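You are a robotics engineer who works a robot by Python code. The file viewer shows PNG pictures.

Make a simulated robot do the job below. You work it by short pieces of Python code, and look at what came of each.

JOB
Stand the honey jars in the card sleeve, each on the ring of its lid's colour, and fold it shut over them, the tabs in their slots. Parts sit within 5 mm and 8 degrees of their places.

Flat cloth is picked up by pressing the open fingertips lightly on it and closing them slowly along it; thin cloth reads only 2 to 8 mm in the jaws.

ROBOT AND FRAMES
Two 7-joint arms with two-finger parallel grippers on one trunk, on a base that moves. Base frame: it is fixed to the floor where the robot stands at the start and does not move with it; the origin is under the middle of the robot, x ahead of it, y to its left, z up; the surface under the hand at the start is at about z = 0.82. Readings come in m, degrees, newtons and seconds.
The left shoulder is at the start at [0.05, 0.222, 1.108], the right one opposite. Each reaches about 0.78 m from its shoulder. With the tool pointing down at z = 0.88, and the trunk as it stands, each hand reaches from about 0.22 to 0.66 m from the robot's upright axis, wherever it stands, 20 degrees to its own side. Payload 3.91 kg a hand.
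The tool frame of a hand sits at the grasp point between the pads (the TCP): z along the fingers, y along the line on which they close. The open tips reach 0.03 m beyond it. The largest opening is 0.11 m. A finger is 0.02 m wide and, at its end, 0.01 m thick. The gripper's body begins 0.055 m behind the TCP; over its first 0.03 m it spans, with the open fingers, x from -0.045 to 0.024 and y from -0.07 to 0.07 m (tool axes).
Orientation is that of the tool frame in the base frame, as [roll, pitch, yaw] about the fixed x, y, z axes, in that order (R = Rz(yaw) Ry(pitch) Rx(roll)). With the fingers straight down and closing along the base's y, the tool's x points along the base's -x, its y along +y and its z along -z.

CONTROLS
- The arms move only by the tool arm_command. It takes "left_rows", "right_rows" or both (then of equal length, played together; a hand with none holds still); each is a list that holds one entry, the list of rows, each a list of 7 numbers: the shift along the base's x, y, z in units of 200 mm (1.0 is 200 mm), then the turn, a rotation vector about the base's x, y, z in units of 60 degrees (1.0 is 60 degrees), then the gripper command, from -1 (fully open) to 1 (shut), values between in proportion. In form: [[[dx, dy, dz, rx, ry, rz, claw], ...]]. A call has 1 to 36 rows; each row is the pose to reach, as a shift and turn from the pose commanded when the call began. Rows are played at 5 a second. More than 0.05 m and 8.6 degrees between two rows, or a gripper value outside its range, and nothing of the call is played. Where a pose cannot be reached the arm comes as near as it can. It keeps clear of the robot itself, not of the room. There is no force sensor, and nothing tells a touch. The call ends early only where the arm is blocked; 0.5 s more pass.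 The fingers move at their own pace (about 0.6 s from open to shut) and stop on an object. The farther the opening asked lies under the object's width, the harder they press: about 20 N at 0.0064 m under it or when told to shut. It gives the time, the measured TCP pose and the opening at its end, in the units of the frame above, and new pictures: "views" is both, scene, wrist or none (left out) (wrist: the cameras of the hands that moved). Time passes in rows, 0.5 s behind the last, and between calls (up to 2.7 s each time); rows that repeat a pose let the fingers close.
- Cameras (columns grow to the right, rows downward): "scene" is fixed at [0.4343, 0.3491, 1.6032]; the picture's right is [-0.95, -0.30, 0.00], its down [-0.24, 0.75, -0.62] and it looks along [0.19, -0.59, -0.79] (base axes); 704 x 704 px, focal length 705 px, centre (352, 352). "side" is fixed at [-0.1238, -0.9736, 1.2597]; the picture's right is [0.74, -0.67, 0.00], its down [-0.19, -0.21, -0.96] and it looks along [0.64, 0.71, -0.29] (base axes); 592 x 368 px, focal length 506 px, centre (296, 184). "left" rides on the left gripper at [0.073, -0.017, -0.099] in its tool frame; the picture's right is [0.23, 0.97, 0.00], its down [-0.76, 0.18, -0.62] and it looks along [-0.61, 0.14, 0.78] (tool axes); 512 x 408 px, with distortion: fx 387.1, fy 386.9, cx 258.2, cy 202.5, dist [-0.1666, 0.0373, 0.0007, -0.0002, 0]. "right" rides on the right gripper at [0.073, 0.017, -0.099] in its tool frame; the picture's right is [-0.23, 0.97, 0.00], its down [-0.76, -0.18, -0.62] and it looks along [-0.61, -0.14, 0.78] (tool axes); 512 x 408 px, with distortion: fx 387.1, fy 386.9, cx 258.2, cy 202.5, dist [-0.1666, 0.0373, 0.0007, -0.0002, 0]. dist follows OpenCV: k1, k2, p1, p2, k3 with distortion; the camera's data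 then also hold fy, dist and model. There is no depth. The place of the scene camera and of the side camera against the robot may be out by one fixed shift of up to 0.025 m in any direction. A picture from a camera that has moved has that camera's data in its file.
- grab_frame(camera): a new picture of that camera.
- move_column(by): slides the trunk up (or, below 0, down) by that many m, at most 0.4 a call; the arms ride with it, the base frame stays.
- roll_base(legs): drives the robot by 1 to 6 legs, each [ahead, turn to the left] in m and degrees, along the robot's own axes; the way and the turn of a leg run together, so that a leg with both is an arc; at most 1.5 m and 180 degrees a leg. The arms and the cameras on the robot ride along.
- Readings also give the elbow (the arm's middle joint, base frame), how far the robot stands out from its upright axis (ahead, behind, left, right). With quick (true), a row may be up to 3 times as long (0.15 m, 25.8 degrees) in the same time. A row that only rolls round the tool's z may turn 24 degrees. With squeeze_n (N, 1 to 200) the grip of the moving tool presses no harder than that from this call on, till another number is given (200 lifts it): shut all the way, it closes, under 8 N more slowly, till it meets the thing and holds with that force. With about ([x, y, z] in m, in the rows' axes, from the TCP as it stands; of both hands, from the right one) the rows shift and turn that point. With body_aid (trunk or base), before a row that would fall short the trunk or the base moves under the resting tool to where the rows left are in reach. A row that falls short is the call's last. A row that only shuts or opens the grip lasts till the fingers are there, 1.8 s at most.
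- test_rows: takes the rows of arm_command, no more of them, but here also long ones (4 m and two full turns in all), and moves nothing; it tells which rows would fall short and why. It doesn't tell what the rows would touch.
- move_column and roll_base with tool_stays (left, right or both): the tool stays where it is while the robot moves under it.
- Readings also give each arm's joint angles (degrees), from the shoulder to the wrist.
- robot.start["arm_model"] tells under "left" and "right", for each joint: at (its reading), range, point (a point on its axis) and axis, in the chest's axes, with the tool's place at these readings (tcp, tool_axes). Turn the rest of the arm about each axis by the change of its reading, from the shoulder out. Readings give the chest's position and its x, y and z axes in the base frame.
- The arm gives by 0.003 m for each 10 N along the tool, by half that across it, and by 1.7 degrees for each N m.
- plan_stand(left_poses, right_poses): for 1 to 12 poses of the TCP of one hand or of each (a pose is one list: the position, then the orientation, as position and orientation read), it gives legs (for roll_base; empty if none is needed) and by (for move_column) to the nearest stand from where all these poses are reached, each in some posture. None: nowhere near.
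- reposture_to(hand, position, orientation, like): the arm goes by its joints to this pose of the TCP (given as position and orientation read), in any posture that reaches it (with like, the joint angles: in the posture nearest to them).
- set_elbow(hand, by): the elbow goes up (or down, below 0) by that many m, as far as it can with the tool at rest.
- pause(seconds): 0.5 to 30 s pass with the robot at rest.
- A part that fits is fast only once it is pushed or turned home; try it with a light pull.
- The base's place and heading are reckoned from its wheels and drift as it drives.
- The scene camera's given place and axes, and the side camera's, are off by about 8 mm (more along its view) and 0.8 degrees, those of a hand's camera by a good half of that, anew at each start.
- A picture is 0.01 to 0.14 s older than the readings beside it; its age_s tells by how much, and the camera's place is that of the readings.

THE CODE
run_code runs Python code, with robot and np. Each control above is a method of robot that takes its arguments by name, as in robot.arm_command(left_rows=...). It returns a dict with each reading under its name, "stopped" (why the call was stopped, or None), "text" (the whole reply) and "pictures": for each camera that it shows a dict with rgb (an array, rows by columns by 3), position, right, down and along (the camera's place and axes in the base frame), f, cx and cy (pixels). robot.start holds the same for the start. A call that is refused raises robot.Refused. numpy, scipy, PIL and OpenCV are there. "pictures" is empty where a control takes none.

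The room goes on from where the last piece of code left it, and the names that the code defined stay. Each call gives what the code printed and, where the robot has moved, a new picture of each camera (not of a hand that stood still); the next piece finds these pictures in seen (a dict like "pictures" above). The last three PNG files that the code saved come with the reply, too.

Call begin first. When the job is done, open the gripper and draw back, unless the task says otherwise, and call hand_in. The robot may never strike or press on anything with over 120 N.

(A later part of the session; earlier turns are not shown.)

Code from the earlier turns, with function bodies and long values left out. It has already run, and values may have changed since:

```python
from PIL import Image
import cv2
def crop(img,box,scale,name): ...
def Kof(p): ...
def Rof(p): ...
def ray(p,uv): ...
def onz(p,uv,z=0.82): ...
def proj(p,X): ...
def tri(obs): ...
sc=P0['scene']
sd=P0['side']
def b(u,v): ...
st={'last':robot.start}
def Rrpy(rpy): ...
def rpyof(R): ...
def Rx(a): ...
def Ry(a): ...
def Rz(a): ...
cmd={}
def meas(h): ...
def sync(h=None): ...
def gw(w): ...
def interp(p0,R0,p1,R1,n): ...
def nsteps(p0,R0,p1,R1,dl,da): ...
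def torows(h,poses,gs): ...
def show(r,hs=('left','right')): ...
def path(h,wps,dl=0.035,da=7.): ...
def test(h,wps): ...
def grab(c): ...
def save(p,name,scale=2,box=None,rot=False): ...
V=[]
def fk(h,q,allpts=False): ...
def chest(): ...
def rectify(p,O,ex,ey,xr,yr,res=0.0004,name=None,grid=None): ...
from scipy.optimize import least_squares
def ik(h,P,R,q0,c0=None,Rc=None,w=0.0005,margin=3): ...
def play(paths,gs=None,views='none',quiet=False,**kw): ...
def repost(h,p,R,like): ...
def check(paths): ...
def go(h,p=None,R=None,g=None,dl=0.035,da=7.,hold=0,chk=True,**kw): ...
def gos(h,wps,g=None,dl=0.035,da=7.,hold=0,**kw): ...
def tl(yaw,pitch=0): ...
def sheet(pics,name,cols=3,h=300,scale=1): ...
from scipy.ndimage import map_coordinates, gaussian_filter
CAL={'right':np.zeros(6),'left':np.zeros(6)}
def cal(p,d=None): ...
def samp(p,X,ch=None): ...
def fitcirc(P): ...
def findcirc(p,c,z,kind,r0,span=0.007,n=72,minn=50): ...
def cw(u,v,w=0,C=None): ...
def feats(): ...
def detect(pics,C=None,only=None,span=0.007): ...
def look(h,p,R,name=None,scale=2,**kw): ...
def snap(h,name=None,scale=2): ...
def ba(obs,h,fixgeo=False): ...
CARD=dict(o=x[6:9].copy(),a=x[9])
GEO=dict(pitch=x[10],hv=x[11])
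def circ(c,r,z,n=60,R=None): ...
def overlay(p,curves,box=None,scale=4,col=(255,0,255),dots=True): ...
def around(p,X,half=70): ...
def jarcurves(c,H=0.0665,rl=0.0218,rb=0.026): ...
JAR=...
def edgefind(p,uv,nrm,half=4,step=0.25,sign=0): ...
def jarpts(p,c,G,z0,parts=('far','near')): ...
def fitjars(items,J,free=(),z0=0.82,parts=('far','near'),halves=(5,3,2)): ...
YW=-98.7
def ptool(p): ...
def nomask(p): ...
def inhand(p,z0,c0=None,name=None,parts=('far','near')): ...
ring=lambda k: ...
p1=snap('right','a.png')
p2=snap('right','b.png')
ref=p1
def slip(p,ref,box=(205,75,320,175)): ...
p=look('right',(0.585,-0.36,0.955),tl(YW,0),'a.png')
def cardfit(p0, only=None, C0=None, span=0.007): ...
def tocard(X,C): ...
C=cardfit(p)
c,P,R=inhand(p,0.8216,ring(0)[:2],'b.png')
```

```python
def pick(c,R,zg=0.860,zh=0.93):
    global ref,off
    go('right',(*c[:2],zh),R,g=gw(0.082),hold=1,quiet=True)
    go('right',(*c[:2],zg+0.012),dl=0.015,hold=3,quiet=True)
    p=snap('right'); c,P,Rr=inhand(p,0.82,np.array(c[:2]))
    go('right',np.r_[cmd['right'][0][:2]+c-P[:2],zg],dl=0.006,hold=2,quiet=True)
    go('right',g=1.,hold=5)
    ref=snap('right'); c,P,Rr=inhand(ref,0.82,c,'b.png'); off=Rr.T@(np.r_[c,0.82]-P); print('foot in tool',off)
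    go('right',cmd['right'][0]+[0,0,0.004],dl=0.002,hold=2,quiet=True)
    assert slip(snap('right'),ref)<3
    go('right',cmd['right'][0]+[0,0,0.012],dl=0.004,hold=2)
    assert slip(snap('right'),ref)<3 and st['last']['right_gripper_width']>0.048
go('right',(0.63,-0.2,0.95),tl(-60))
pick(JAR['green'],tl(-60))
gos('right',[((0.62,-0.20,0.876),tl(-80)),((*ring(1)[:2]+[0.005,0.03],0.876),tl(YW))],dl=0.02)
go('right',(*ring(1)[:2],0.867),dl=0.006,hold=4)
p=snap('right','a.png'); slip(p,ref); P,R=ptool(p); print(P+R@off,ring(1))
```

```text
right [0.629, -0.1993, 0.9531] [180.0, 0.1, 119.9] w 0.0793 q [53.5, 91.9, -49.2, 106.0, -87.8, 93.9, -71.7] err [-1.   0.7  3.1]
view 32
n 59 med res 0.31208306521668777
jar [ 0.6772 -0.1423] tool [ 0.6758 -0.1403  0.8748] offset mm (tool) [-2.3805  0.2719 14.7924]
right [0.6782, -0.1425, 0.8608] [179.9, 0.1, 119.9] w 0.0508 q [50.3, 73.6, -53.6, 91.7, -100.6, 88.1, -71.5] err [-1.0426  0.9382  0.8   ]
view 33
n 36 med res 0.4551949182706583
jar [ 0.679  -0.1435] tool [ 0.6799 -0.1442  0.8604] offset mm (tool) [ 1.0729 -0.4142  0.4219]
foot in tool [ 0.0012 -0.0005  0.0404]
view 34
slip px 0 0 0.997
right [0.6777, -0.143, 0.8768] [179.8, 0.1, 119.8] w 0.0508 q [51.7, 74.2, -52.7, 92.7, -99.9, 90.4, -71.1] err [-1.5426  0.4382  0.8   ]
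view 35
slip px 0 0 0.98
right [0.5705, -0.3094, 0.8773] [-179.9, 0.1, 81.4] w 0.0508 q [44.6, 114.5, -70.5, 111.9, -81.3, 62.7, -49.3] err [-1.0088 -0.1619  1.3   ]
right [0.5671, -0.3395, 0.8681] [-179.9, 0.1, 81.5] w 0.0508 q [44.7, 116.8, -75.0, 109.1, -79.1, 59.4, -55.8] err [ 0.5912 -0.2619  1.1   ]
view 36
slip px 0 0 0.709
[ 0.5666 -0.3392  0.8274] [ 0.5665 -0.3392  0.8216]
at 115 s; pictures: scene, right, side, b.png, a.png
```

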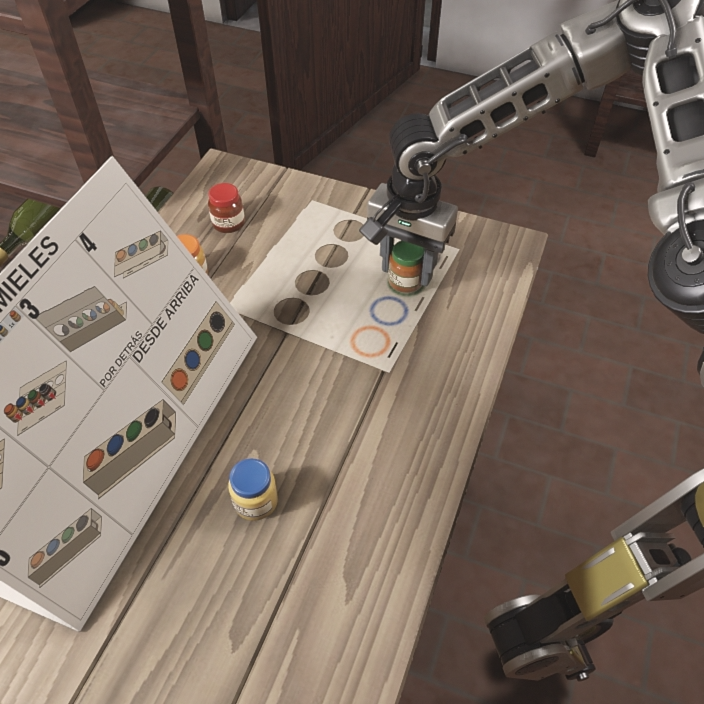

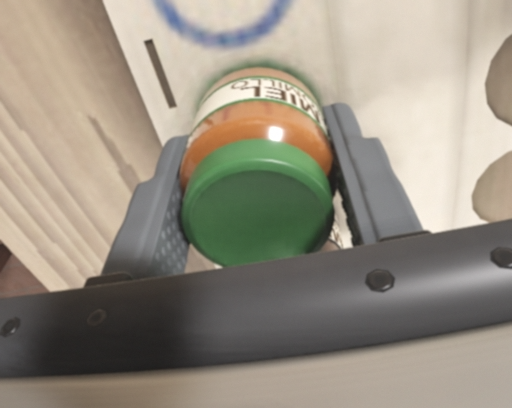

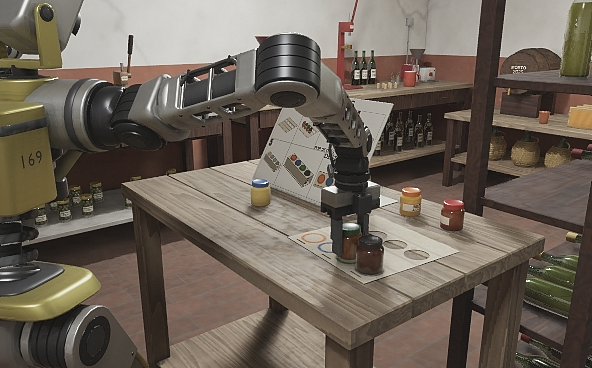

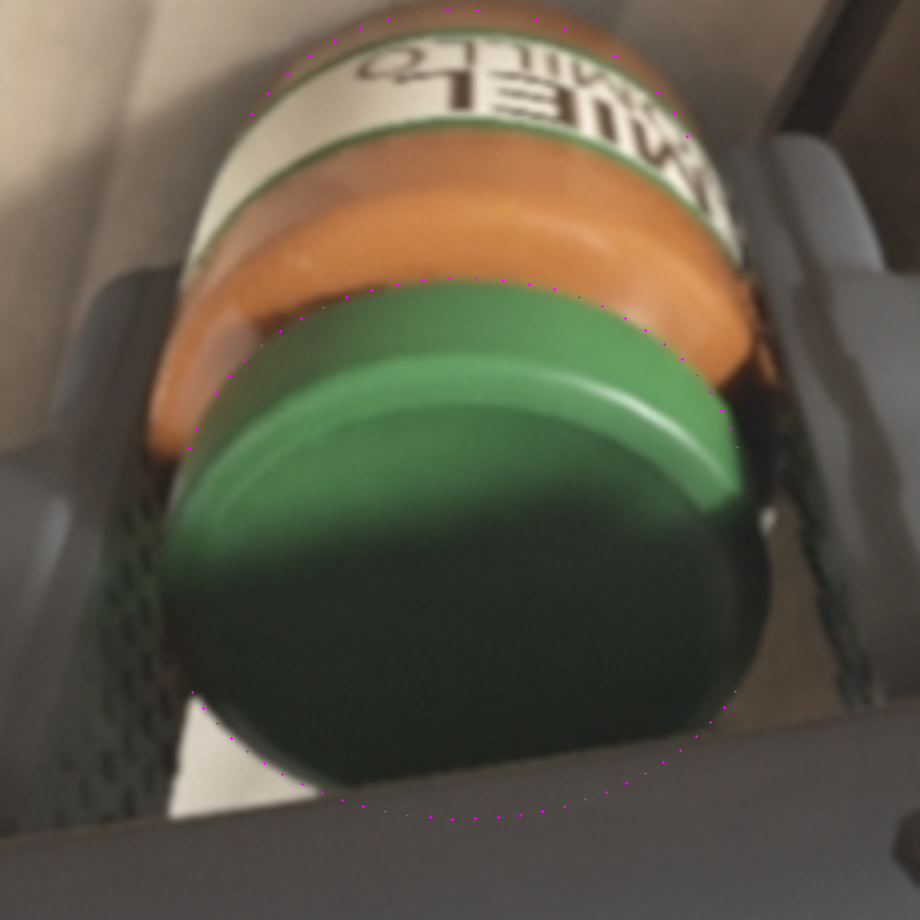

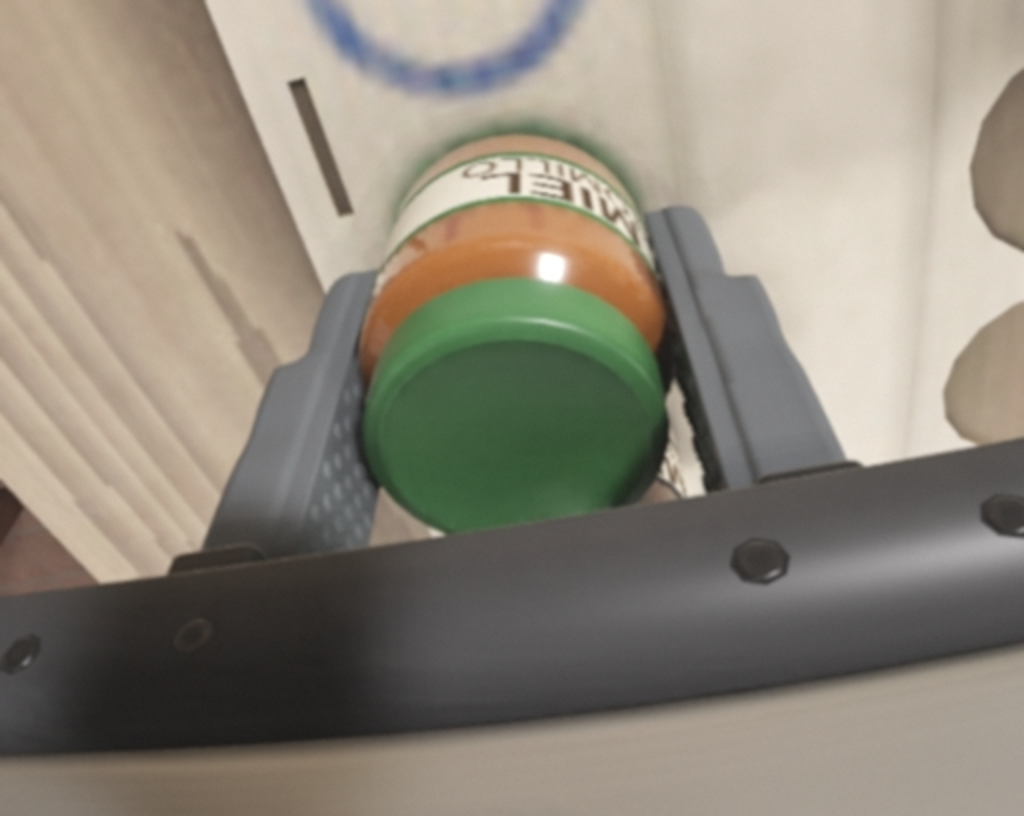

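```python
def setdown(k,zc,dxy=(0,0)):
    go('right',np.r_[cmd['right'][0][:2]+dxy,zc],dl=0.002,hold=3)
    go('right',g=gw(0.056),hold=3,quiet=True); go('right',g=gw(0.08),hold=2,quiet=True)
    go('right',cmd['right'][0]+[0,0,0.075],dl=0.02,quiet=True)
    p=look('right',np.r_[ring(k)[:2]+[0.03,0.03],0.955],tl(YW,0),'a.png')
    C=cardfit(p)
    c,P,R=inhand(p,0.8216,ring(k)[:2]); print('off u,v mm',(tocard(c,C)-[(k-1.5)*GEO['pitch'],0])*1000)
setdown(1,0.8605,(0,-0.0004))
gos('right',[((0.60,-0.05,0.95),tl(-60))])
pick(JAR['blue'],tl(-60))
gos('right',[((0.60,-0.15,0.876),tl(-80)),((*ring(2)[:2]+[0.005,0.03],0.876),tl(YW))],dl=0.02)
go('right',(*ring(2)[:2],0.867),dl=0.006,hold=4)
p=snap('right','c.png'); slip(p,ref); P,R=ptool(p); print(P+R@off,ring(2))
```

```text
right [0.566, -0.3388, 0.8624] [-179.9, 0.0, 81.5] w 0.0508 q [44.4, 116.2, -75.7, 109.0, -79.6, 58.4, -55.5] err [-0.5088  0.8381  1.9   ]
right [0.5958, -0.3079, 0.9565] [-179.9, 0.0, 81.5] w 0.0799 q [45.0, 115.3, -56.2, 106.7, -75.1, 77.5, -52.5] err [-0.7088  1.3381  1.5   ]
view 37
card [ 0.5712 -0.3087 -8.7252] [] 0.0
n 60 med res 0.2285843794630591
jar [ 0.5647 -0.3367] tool [ 0.5952 -0.3059  0.9568] offset mm (tool) [-35.0948 -25.223   95.2295]
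off u,v mm [ 2.1918 -2.1325]
right [0.5991, -0.0469, 0.9524] [179.9, 0.3, 120.3] w 0.0799 q [59.8, 64.3, -47.8, 109.7, -97.6, 107.9, -47.3] err [-0.9  3.1  2.4]
view 38
n 55 med res 0.24718928716109406
jar [0.6439 0.0498] tool [0.6433 0.0521 0.8737] offset mm (tool) [-2.2847 -0.624  13.7342]
right [0.6441, 0.0497, 0.8612] [-179.8, -0.1, 119.9] w 0.0511 q [64.4, 45.8, -63.9, 86.6, -107.9, 95.8, -50.5] err [-2.0474  1.4922  1.2   ]
view 39
n 35 med res 0.2864010814229395
jar [0.6451 0.0498] tool [0.6456 0.0498 0.8609] offset mm (tool) [ 0.291  -0.4779  0.8693]
foot in tool [ 0.0002 -0.0004  0.0409]
view 40
slip px 0 0 0.999
right [0.6457, 0.0501, 0.8786] [-179.9, -0.1, 119.9] w 0.0511 q [66.1, 46.1, -63.2, 87.3, -106.8, 97.9, -50.1] err [-0.4474  1.8922  2.6   ]
view 41
slip px 0 0 0.988
right [0.5785, -0.2462, 0.8763] [179.9, 0.0, 81.3] w 0.0511 q [46.5, 106.2, -65.2, 115.3, -87.1, 69.6, -36.7] err [-2.3797  1.9792  0.3   ]
right [0.575, -0.2768, 0.8679] [179.9, 0.1, 81.4] w 0.0511 q [45.7, 109.9, -69.3, 113.7, -85.4, 64.9, -42.5] err [-0.8797  1.3792  0.9   ]
view 42
slip px 0 0 0.84
[ 0.5735 -0.2763  0.826 ] [ 0.5759 -0.2782  0.8216]
at 137 s; pictures: scene, right, side, a.png, b.png, c.png
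```

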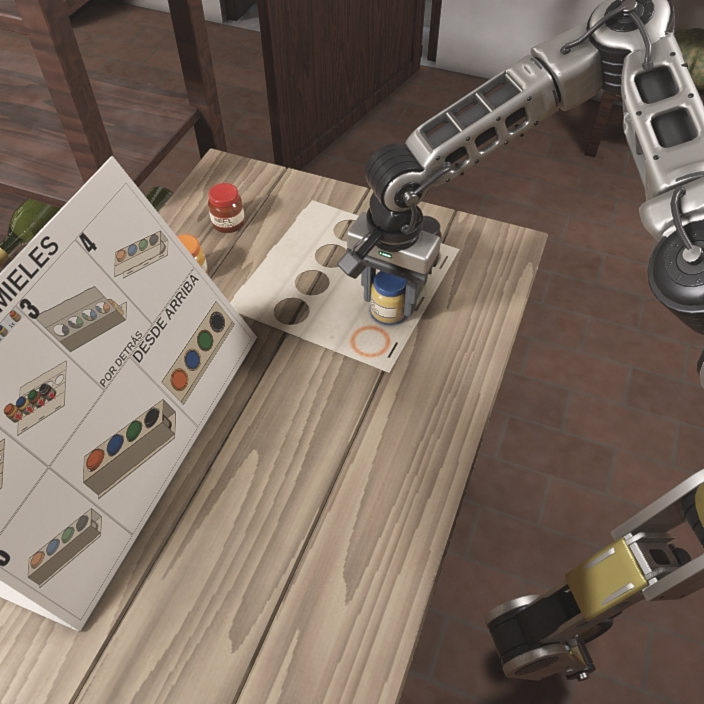

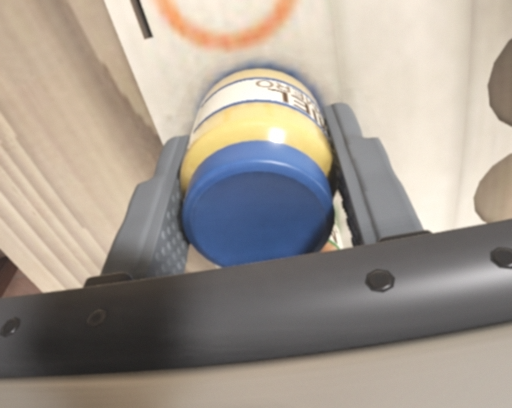

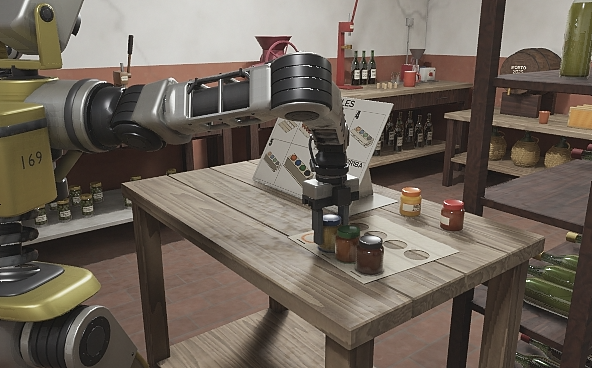

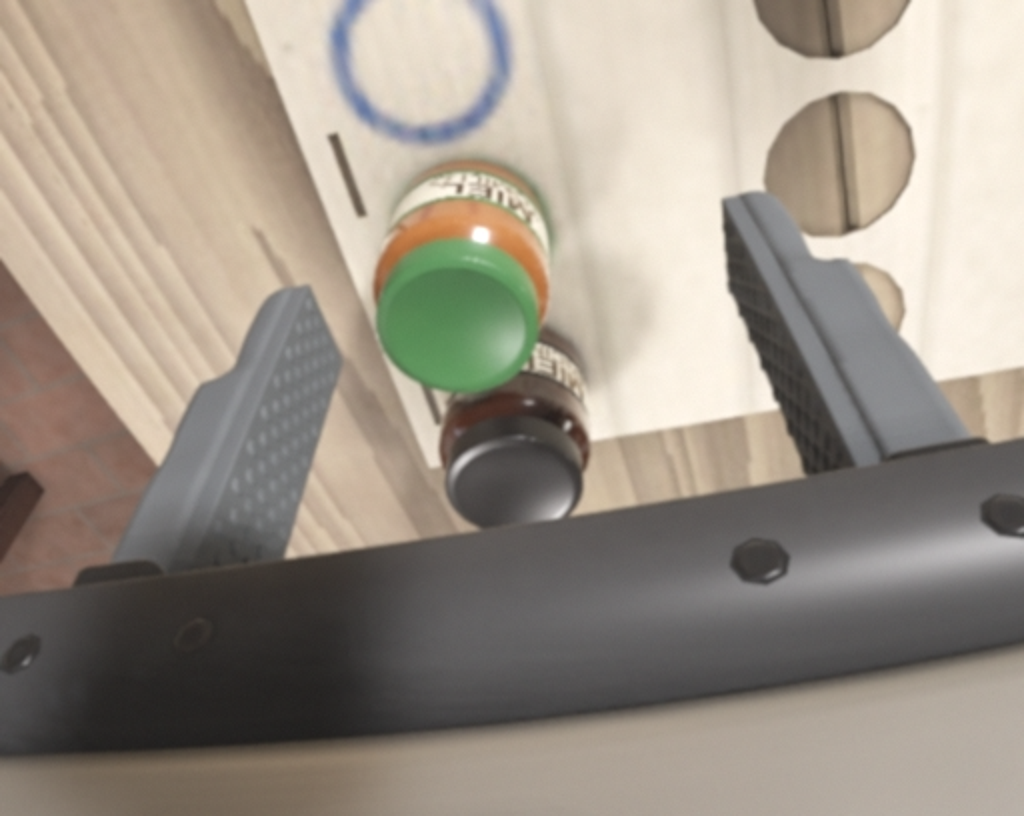

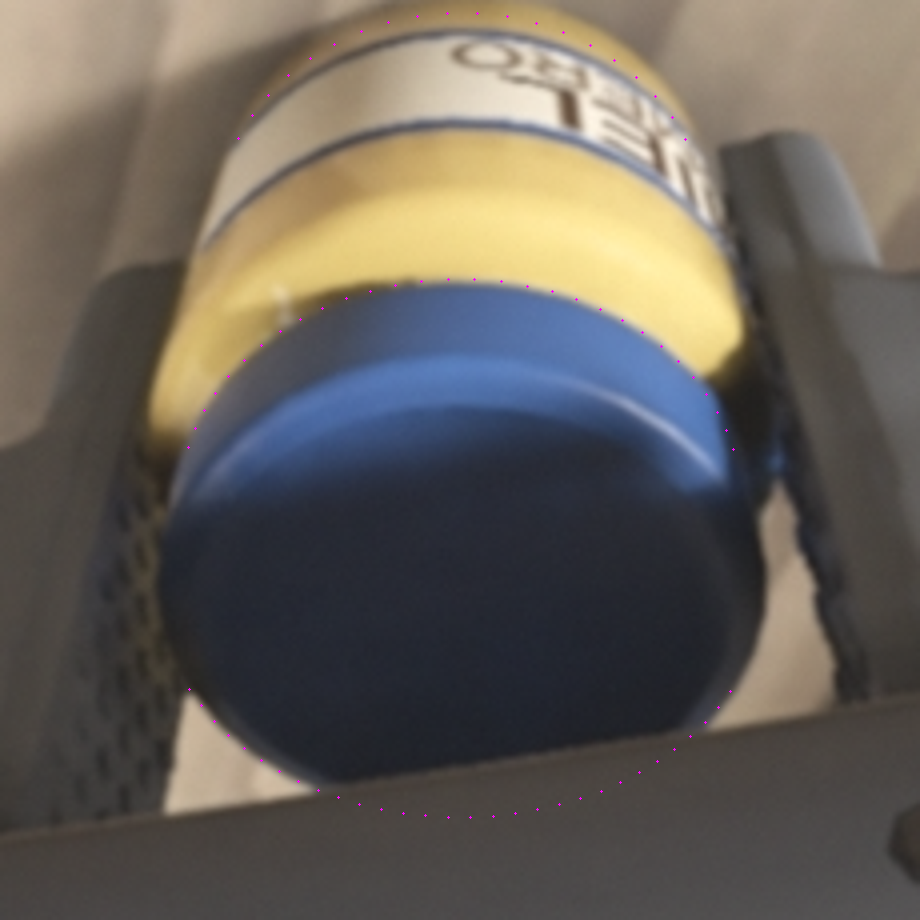

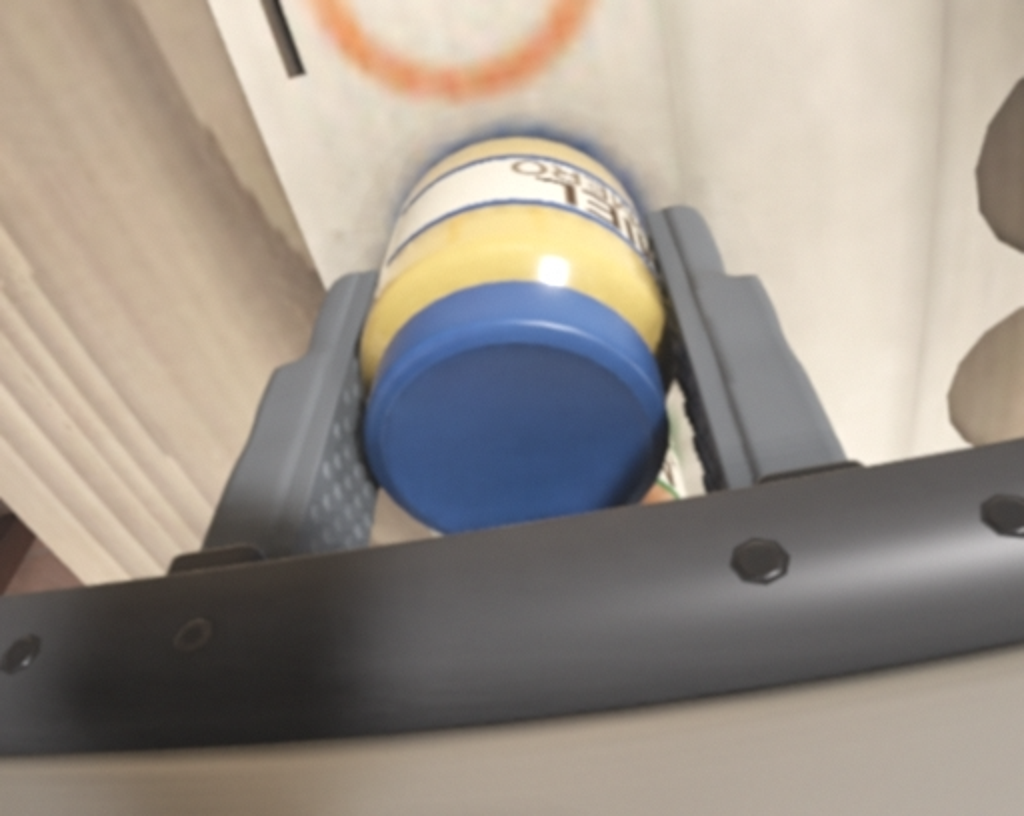

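```python
def gmask(p,extra=None):
    h=p['hand']; P,R=ptool(p); q=cal(p); w=p.get('w',0.11)
    m=np.ones((408,512),np.uint8)
    cv2.fillPoly(m,[np.array([(0,288),(250,257),(512,214),(512,408),(0,408)] if h=='right' else [(0,226),(250,262),(512,300),(512,408),(0,408)])],0)
    for s_ in (-1,1):
        pts=[P+R@np.array([x_,s_*(w/2+y_),z_]) for x_ in (-0.012,0.012) for (y_,z_) in ((-0.0015,0.032),(0.012,0.032),(0.018,0.005),(-0.0015,-0.04),(0.02,-0.04))]
        cv2.fillConvexPoly(m,cv2.convexHull(proj(q,pts).astype(np.int32)),0)
    for c in (extra or []):
        pts=np.vstack([circ(c,0.027,c[2],24),circ(c,0.027,c[2]+0.048,24),circ(c,0.024,c[2]+0.062,24)])
        if ((pts-q['position'])@q['along']).min()>0.03 and np.abs(((pts-q['position'])@Rof(q))[:,:2]/((pts-q['position'])@q['along'])[:,None]).max()<1.3:
            cv2.fillConvexPoly(m,cv2.convexHull(proj(q,pts).astype(np.int32)),0)
    return m
def cardfit(p0,jars=(),C0=None,span=0.006,holes=True,name=None):
    C=dict(C0 or CARD); p=cal(p0); p['mask']=gmask(p0,list(jars))
    for it in range(2):
        pts=[]
        for k,(u,v,kind,r0) in feats().items():
            if kind=='hole' and not holes: continue
            r0=0.02435 if kind=='ring' else 0.0254
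            c=cw(u,v,0 if kind=='ring' else 0.0004,C); n=72
            an=np.arange(n)*2*np.pi/n; rs=np.arange(r0-span,r0+span,0.0002); D=np.c_[np.cos(an),np.sin(an)]
            XY=c[:2]+D[:,None,:]*rs[None,:,None]; X=np.c_[XY.reshape(-1,2),np.full(n*len(rs),c[2])]
            cc=(X-p['position'])@Rof(p)
            if cc[:,2].min()<0.03 or np.abs(cc[:,:2]/cc[:,2:]).max()>1.3: continue
            val,ok=samp(p,X); g=val.min(1).reshape(n,-1); ok=ok.reshape(n,-1).all(1)
            for i in np.where(ok)[0]:
                pr=gaussian_filter(g[i],3)
                if pr.max()-pr.min()<20: continue
                if kind=='ring':
                    d=np.clip((pr.max()+pr.min())/2-pr,0,None); r=(d*rs).sum()/d.sum()
                else:
                    d=np.gradient(pr); j=d.argmax(); d2=np.clip(d-0.5*d[j],0,None); d2[np.abs(np.arange(len(rs))-j)>12]=0
                    if d[j]<0.5: continue
                    r=(d2*rs).sum()/d2.sum()
                pts.append((*(c[:2]+D[i]*r),u,v,r0))
        A=np.array(pts); a0=(C0 or CARD)['a']
        def f(x):
            ca,sa=np.cos(np.radians(x[2])),np.sin(np.radians(x[2]))
            return np.r_[np.hypot(A[:,0]-(x[0]+ca*A[:,3]-sa*A[:,2]),A[:,1]-(x[1]+sa*A[:,3]+ca*A[:,2]))-A[:,4],(x[2]-a0)*0.0005]
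        s_=least_squares(f,np.r_[C['o'][:2],C['a']],x_scale=[.001,.001,.3],loss='soft_l1',f_scale=0.0003)
        C=dict(o=np.r_[s_.x[:2],C['o'][2]],a=s_.x[2])
    print('card',s_.x,'n',len(A),'med mm',(np.median(np.abs(s_.fun))*1000).round(2))
    return C
acc=None
for i in (3,5,7,9):
    p=cal(V[i]); C=cardfit(V[i]); R_=Rz(C['a'])
    im=rectify(p,C['o'],R_[:,1],R_[:,0],(-0.15,0.15),(-0.06,0.23),res=0.00025,grid=0.01)
    if i in(3,7): Image.fromarray(im).save('a.png' if i==3 else 'b.png')
C=cardfit(V[37],[ring(0),ring(1)]); c,P,R=inhand(V[37],0.8216,ring(1)[:2]); print('green off u,v mm',(tocard(c,C)-[-.5*GEO['pitch'],0])*1000)
C=cardfit(V[31],[ring(0)]); c,P,R=inhand(V[31],0.8216,ring(0)[:2]); print('black off u,v mm',(tocard(c,C)-[-1.5*GEO['pitch'],0])*1000)
P,R=ptool(V[42]);C=cardfit(V[42],[ring(1),P+R@off]); print('blue off',(tocard(P+R@off,C)-[.5*GEO['pitch'],0])*1000)
P,R=ptool(V[36]);C=cardfit(V[36],[ring(0),P+R@np.array([0.0012,-0.0005,0.0404])]); print('green off',(tocard(P+R@np.array([0.0012,-0.0005,0.0404]),C)-[-.5*GEO['pitch'],0])*1000)
```

```text
card [ 0.5717 -0.3092 -8.6593] n 534 med mm 0.16
card [ 0.571  -0.3092 -8.7344] n 372 med mm 0.21
card [ 0.5705 -0.3087 -8.76  ] n 360 med mm 0.24
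card [ 0.5723 -0.3084 -8.807 ] n 399 med mm 0.17
card [ 0.5703 -0.3082 -8.6704] n 123 med mm 0.19
n 60 med res 0.2285843794630591
jar [ 0.5647 -0.3367] tool [ 0.5952 -0.3059  0.9568] offset mm (tool) [-35.0948 -25.223   95.2295]
green off u,v mm [ 1.8225 -1.1775]
card [ 0.5713 -0.3101 -8.6388] n 136 med mm 0.19
n 58 med res 0.14441966400652936
jar [ 0.558  -0.4009] tool [ 0.5852 -0.361   0.9569] offset mm (tool) [-43.3425 -21.1184  95.3682]
black off u,v mm [0.9344 0.4179]
card [ 0.5696 -0.3078 -8.7026] n 58 med mm 0.17
blue off [ 0.8792 -0.9106]
card [ 0.5713 -0.3099 -8.7953] n 63 med mm 0.18
green off [ 1.206 -0.189]
at 137 s; pictures: a.png, b.png
```

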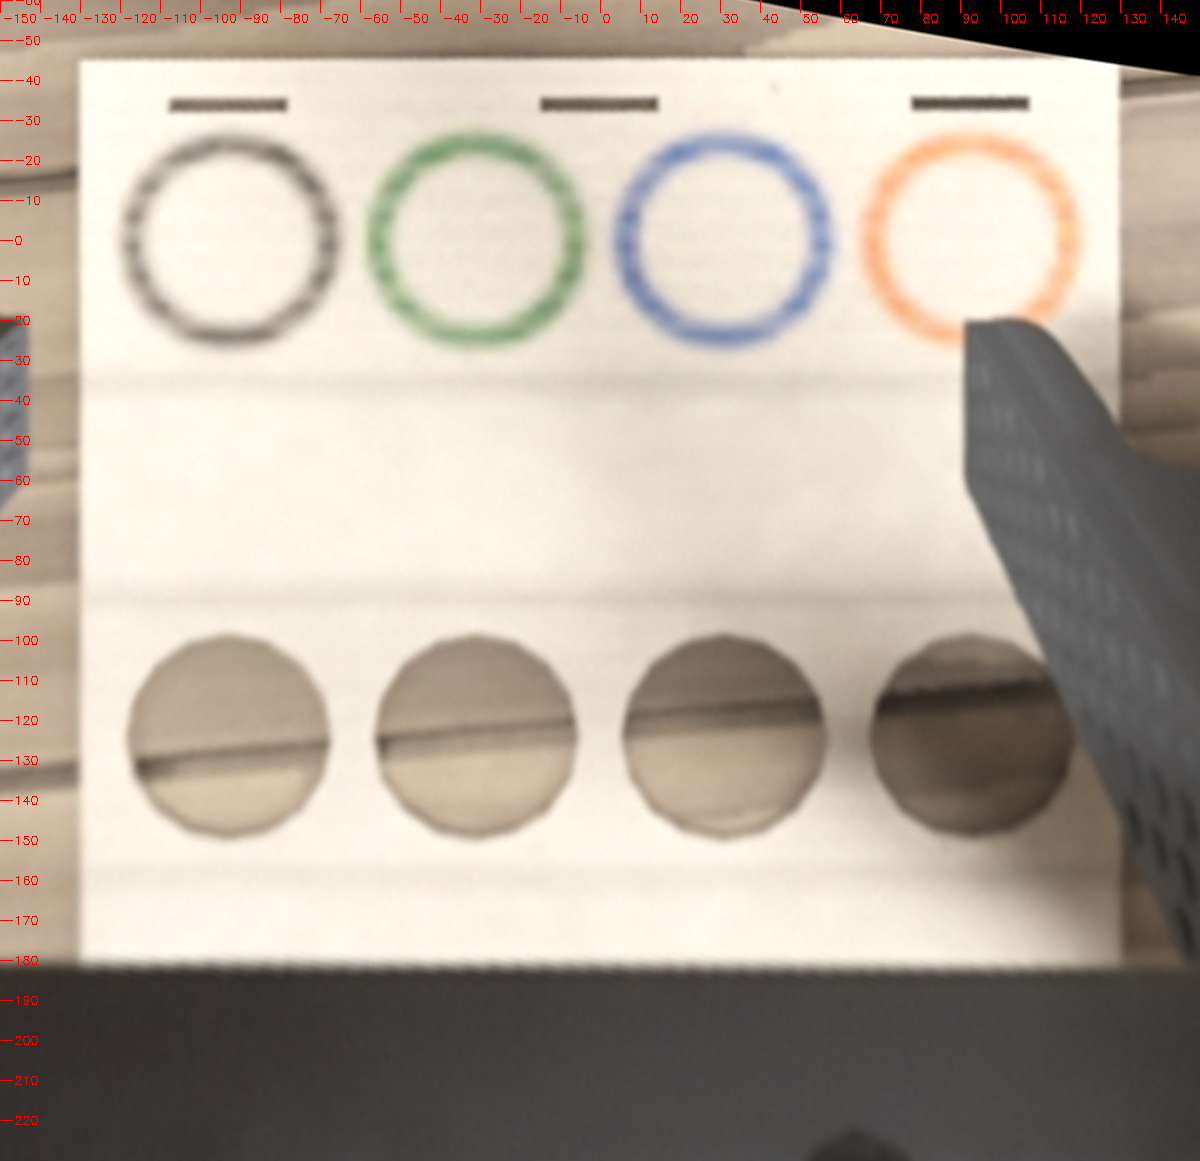

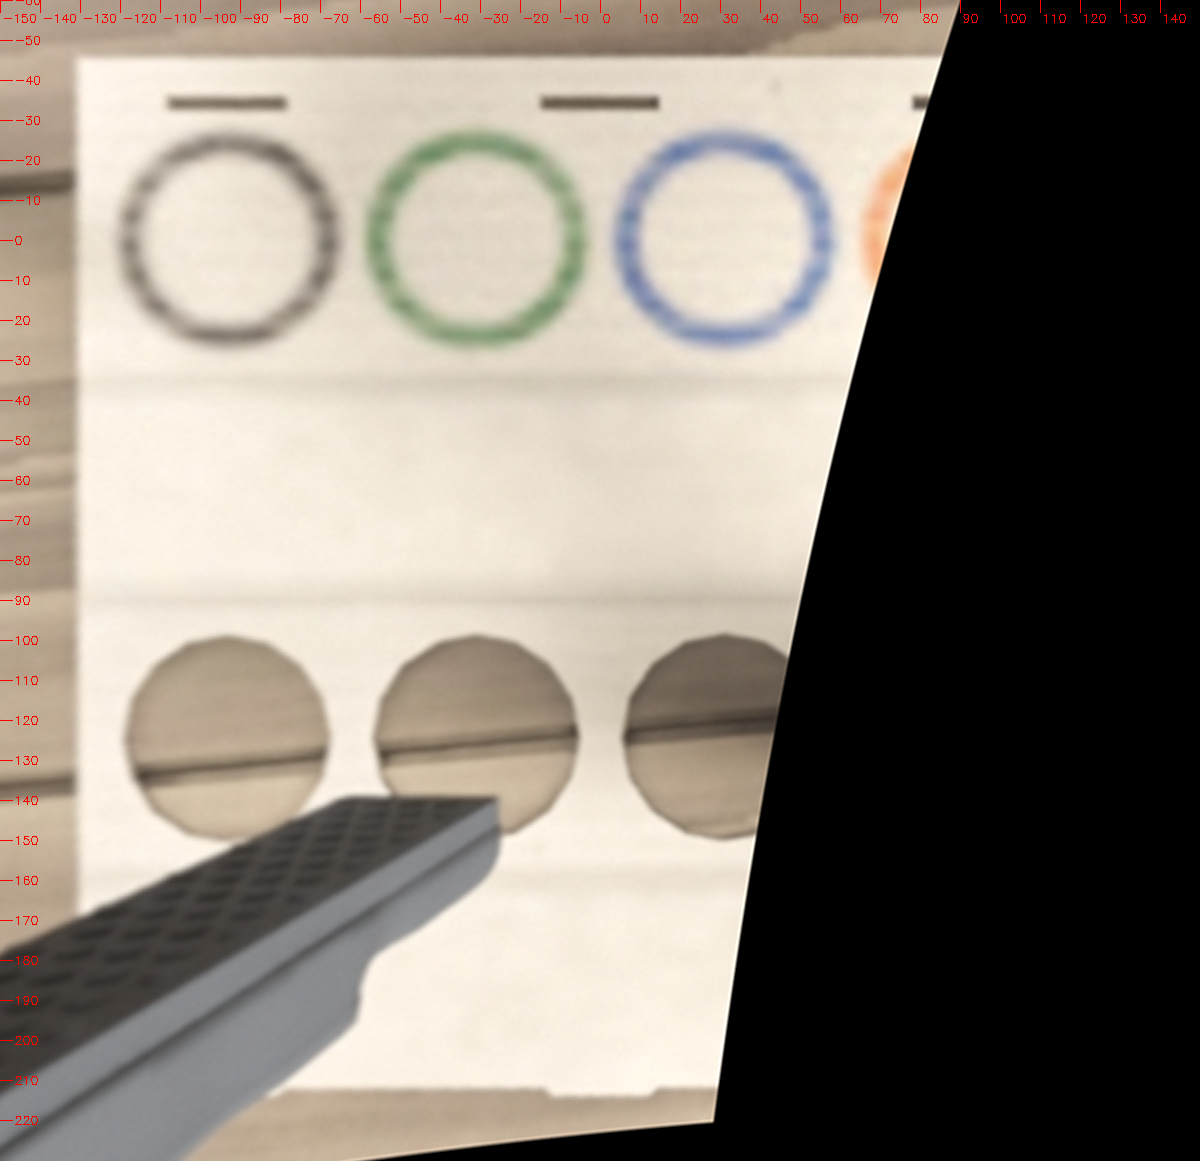

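```python
def duv(u,v): return (Rz(CARD['a'])@np.array([v,u,0]))[:2]
placed=[0,1]
def setdown(k,zc,dxy=(0,0)):
    go('right',np.r_[cmd['right'][0][:2]+dxy,zc],dl=0.002,hold=3)
    go('right',g=gw(0.056),hold=3,quiet=True); go('right',g=gw(0.08),hold=2,quiet=True)
    go('right',cmd['right'][0]+[0,0,0.075],dl=0.02,quiet=True)
    p=look('right',np.r_[ring(k)[:2]+[0.03,0.03],0.955],tl(YW,0),'a.png')
    if k not in placed: placed.append(k)
    C=cardfit(p,[ring(j) for j in placed])
    c,P,R=inhand(p,0.8216,ring(k)[:2]); print('off u,v mm',(tocard(c,C)-[(k-1.5)*GEO['pitch'],0])*1000)
setdown(2,0.8610,duv(-0.0012,0.0012))
for tilt in (15,25,35):
    for p in [(0.865,-0.265,0.86),(0.85,-0.265,0.93)]:
        print(tilt,p,ik('right',p,tl(-10,-tilt),st['last']['right_joint angles']))
print(tri([(sc,b(28,335)),(sd,c_) ]) if False else '')
```

```text
right [0.5756, -0.2788, 0.862] [-180.0, 0.0, 81.4] w 0.0511 q [45.4, 109.3, -69.7, 113.0, -85.6, 64.2, -42.7] err [-1.2838  0.7474  1.    ]
right [0.6061, -0.2476, 0.9549] [-180.0, 0.0, 81.4] w 0.0798 q [47.8, 105.2, -50.3, 109.5, -80.8, 85.4, -40.3] err [ 0.2203  0.5792 -0.1   ]
view 43
card [ 0.5704 -0.3094 -8.6357] n 121 med mm 0.15
n 60 med res 0.15835226185743517
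jar [ 0.5758 -0.2781] tool [ 0.6044 -0.2472  0.9541] offset mm (tool) [-34.9641 -23.413   92.5301]
off u,v mm [0.8543 0.5694]
15 (0.865, -0.265, 0.86) (array([  74.7406,   53.3905,  -66.9982,   22.7364, -106.423 ,   71.0584, -167.7817]), np.float64(5.129937858082556e-07), np.float64(8.543521410537752e-05))
15 (0.85, -0.265, 0.93) (array([  79.7151,   62.5751,  -67.4166,   40.5974, -108.4662,   80.9672, -159.7606]), np.float64(4.003756286796386e-07), np.float64(6.264561550320305e-05))
25 (0.865, -0.265, 0.86) (array([  57.7678,   62.4377,  -48.4784,   47.1918, -119.2293,   66.2334, -154.5331]), np.float64(1.5559895394704293e-06), np.float64(0.00019292300203252365))
25 (0.85, -0.265, 0.93) (array([  70.165 ,   70.412 ,  -61.3998,   57.7596, -113.1034,   72.9021, -149.8306]), np.float64(6.585306429515298e-08), np.float64(1.8295824877367356e-05))
35 (0.865, -0.265, 0.86) (array([  46.4559,   67.3382,  -43.0444,   60.0241, -126.0502,   57.555 , -143.6477]), np.float64(2.5657950120103602e-06), np.float64(0.0002881590533814129))
35 (0.85, -0.265, 0.93) (array([  63.1309,   76.2081,  -60.1192,   69.4716, -118.7749,   63.1858, -139.8922]), np.float64(9.399650991629942e-08), np.float64(1.8480873637227437e-05))
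at 143 s; pictures: scene, right, side, a.png
```

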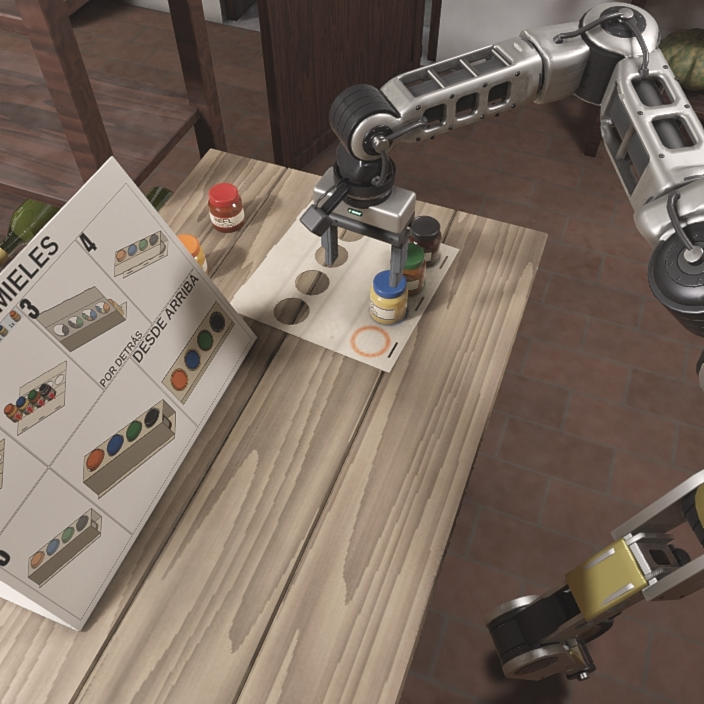

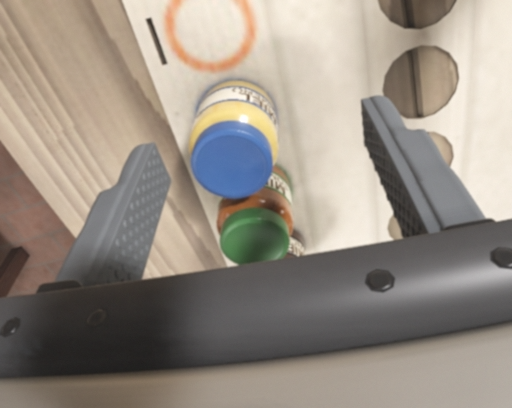

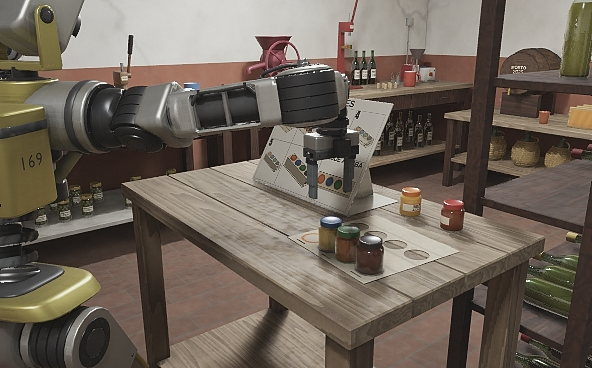

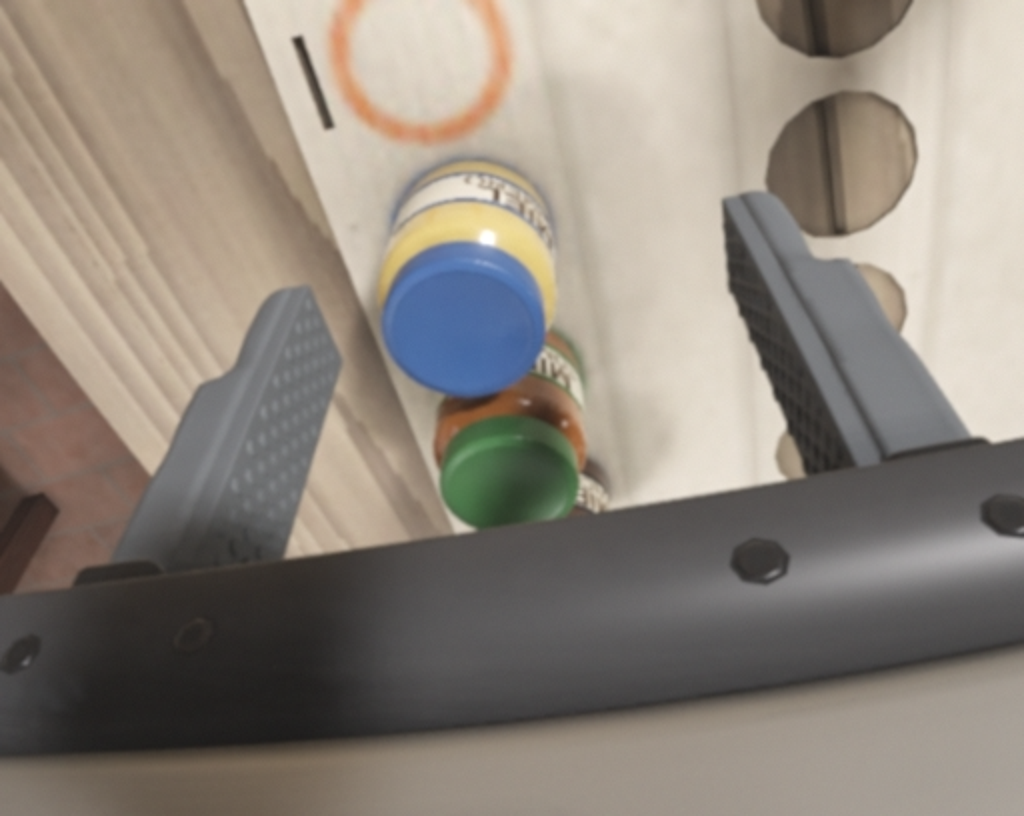

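```python
def bb(u,v): return (180+u/4-0.5,160+v/4-0.5)
def cc_(u,v): return (220+u/5-0.5,80+v/5-0.5)
CARD0=dict(CARD)
Z=0.8805
known=[(cw(0.13,-0.0457),bb(838,850),cc_(335,785)),(cw(-0.13,-0.0457),bb(1116,357),cc_(722,1020)),(cw(-0.13,0.212),bb(528,161),cc_(1198,857)),
(ring(3),bb(762,725),cc_(468,790)),(ring(2),bb(837,603),cc_(553,838)),(ring(1),bb(906,489),cc_(646,890)),(ring(0),bb(971,382),cc_(748,948)),
(cw(0.0927,0.124),bb(447,604),cc_(690,732)),(cw(-0.0927,0.124),bb(679,283),cc_(983,873)),
(np.r_[0.6778,-0.1415,Z],bb(418,715),cc_(503,578)),(np.r_[0.6452,0.0503,Z],(250.3,475.3),cc_(202,506)),(np.r_[0.487,-0.0605,Z],(412.3,431),cc_(75,622))]
for nm,p,j in (('scene',sc,1),('side',sd,2)):
    p=dict(p);p['hand']=nm
    def f(x): return np.r_[(proj(cal(p,x),[k[0] for k in known])-np.array([k[j] for k in known])).ravel()/0.5,x[:3]/0.02,x[3:]/0.015]
    s_=least_squares(f,np.zeros(6),x_scale=0.01);CAL[nm]=s_.x;print(nm,s_.x,np.abs(s_.fun[:-6]*0.5).max())
def fx(p,nm):
    p=dict(p);p['hand']=nm;return cal(p)
SC=fx(sc,'scene');SD=fx(sd,'side')
for k,(a1,a2) in {'boardBR':((256,337),cc_(640,685)),'boardTR':((112,155),cc_(868,118)),'boardBL':((80,630),cc_(160,497)),'red':(bb(174,130),cc_(1168,610)),'orange':(bb(28,335),cc_(958,547)),'tNR':((546,232),(350,330)),'tFR':((212,149),(545,237))}.items():
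    print(k,tri([(SC,a1),(SD,a2)]))
print('foot',onz(SD,cc_(888,607)),'tNL',onz(SD,(121,184)))
print(onz(cal(V[19]),(351,134)))
```

```text
scene [ 0.0035  0.023   0.0011 -0.0161  0.0003  0.001 ] 0.9963378976898412
side [-0.0136  0.0017  0.0078 -0.0021 -0.0038 -0.0021] 0.42158742547940165
boardBR (array([ 0.7386, -0.1766,  0.8206]), [0.000503454327421514, 0.0005034543274216691])
boardTR (array([ 0.886 , -0.1837,  1.0858]), [0.0008878401540073694, 0.0008878401540069627])
boardBL (array([0.764 , 0.2455, 0.82  ]), [0.0005984415367037208, 0.000598441536703836])
red (array([ 0.8696, -0.3806,  0.8814]), [0.0008218742665861173, 0.0008218742665860062])
orange (array([ 0.8732, -0.2616,  0.8829]), [0.001026990512037059, 0.0010269905120371342])
tNR (array([ 0.3834, -0.5111,  0.8184]), [0.0010728495305423668, 0.0010728495305422391])
tFR (array([ 0.977 , -0.5505,  0.8162]), [0.0018100507491261657, 0.001810050749126214])
foot [ 0.9279 -0.1825  0.82  ] tNL [0.4404 0.4589 0.82  ]
[ 0.7377 -0.1752  0.82  ]
at 143 s; pictures: none, as the robot has not moved
```

```python
RO=tl(0,-28)
gos('right',[((0.65,-0.30,0.97),tl(-50,-5)),((0.74,-0.31,0.97),tl(-3,-25)),((0.825,-0.285,0.935),RO)],g=gw(0.082),hold=3)
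p=snap('right','a.png'); c,P,R=inhand(p,0.82,np.array([0.873,-0.2616]),'b.png')
print(st['last']['text'])
```

```text
right [0.8244, -0.283, 0.9348] [180.0, 27.9, -180.0] w 0.0819 q [55.4, 80.2, -50.3, 69.2, -107.3, 67.1, -157.8] err [-0.6  2.  -0.2]
view 44
n 57 med res 0.5981173947124027
jar [ 0.878  -0.2594] tool [ 0.8245 -0.2835  0.9351] offset mm (tool) [-12.1477  24.3102  91.3361]
t: 147.4
left_position: [0.1777, 0.4013, 1.0314]
left_orientation: [180.0, 0.2, -136.0]
left_gripper_width: 0.1101
left_joint angles: [93.2, 75.2, -69.0, 131.4, -73.0, 107.3, -110.7]
left_elbow: [-0.0787, 0.4994, 1.1286]
right_position: [0.8244, -0.283, 0.9348]
right_orientation: [180.0, 27.9, -180.0]
right_gripper_width: 0.0819
right_joint angles: [55.4, 80.2, -50.3, 69.2, -107.3, 67.1, -157.8]
right_elbow: [0.4612, -0.3645, 1.0913]
right joints allow a turn about the tool's z of: [330.0, -10.0]
trunk travel left (down, up): [-0.358, 0.124]
robot x, y, heading: [0.0791, -0.0002, 33.5]
stands out: [0.508, 0.293, 0.57, 0.702]
chest position: [0.0823, 0.0013, 1.1164]
chest axes: [[0.8332, 0.5529, 0.0001], [-0.5529, 0.8332, 0.0], [-0.0001, 0.0, 1.0]]
at 147 s; pictures: scene, right, side, a.png, b.png
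```

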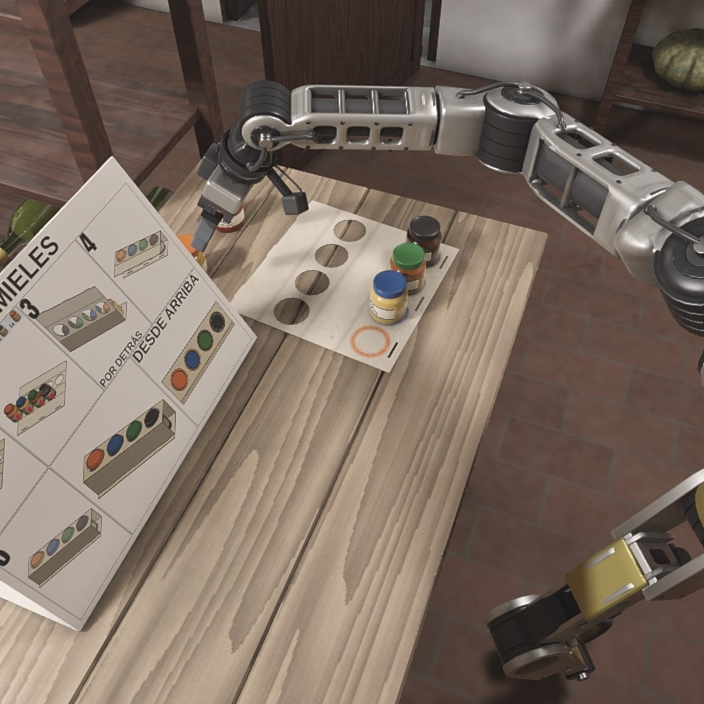

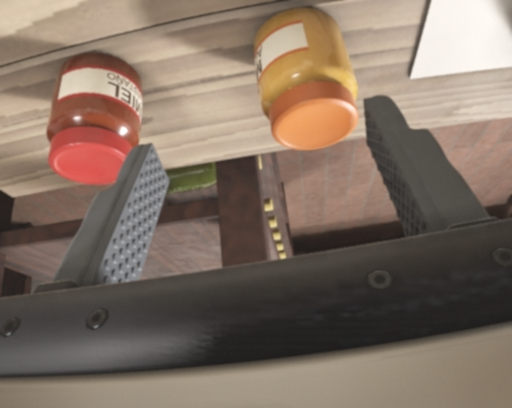

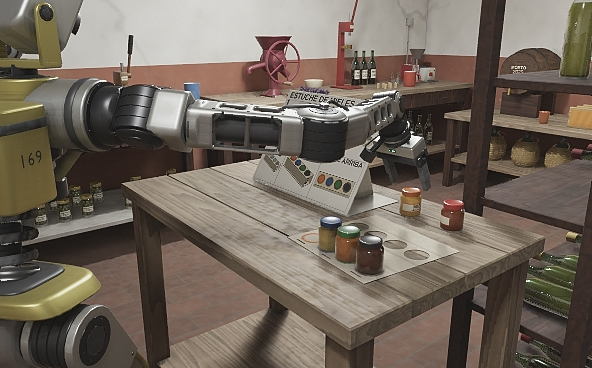

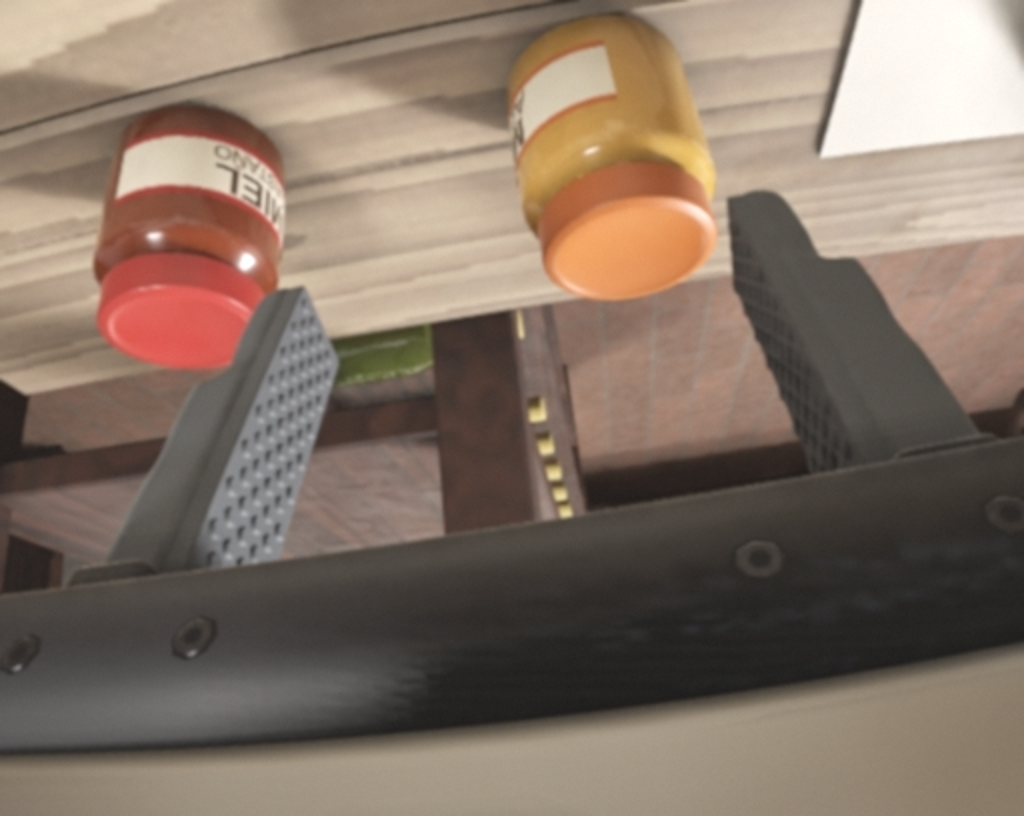

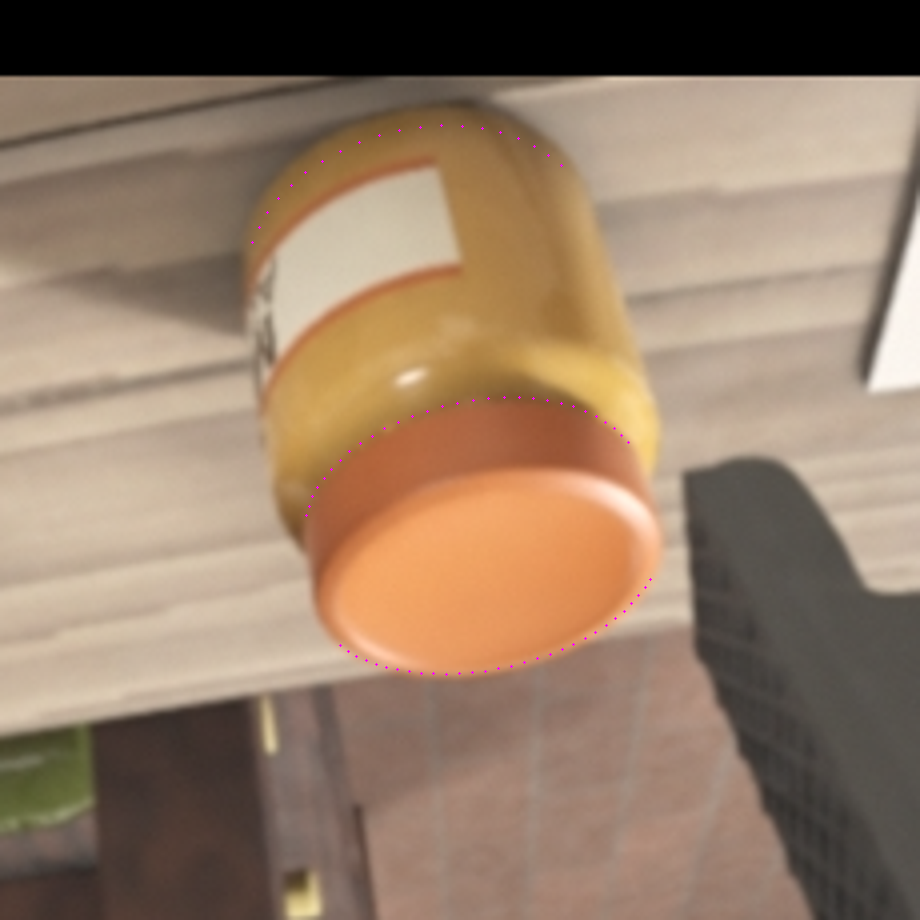

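```python
gos('right',[((0.838,-0.266,0.925),RO)],dl=0.015)
gos('right',[((0.875,-0.2655,0.858),RO)],dl=0.012,hold=3)
p=snap('right','a.png'); c,P,R=inhand(p,0.8205,np.array([0.875,-0.2595]),'b.png',parts=('near','base'))
```

```text
right [0.8395, -0.2669, 0.9237] [180.0, 27.8, 179.9] w 0.0819 q [57.4, 75.0, -50.3, 64.8, -110.7, 67.7, -158.1] err [ 1.5 -0.9 -1.3]
right [0.8742, -0.2647, 0.8595] [180.0, 27.8, 179.9] w 0.0819 q [58.1, 63.4, -51.5, 45.0, -112.1, 59.6, -167.3] err [-0.8  0.8  1.5]
view 45
n 40 med res 0.6531313241270321
jar [ 0.8746 -0.2596] tool [ 0.8748 -0.2648  0.8609] offset mm (tool) [0.4086 5.1357 0.1822]
at 150 s; pictures: scene, right, side, a.png, b.png
```

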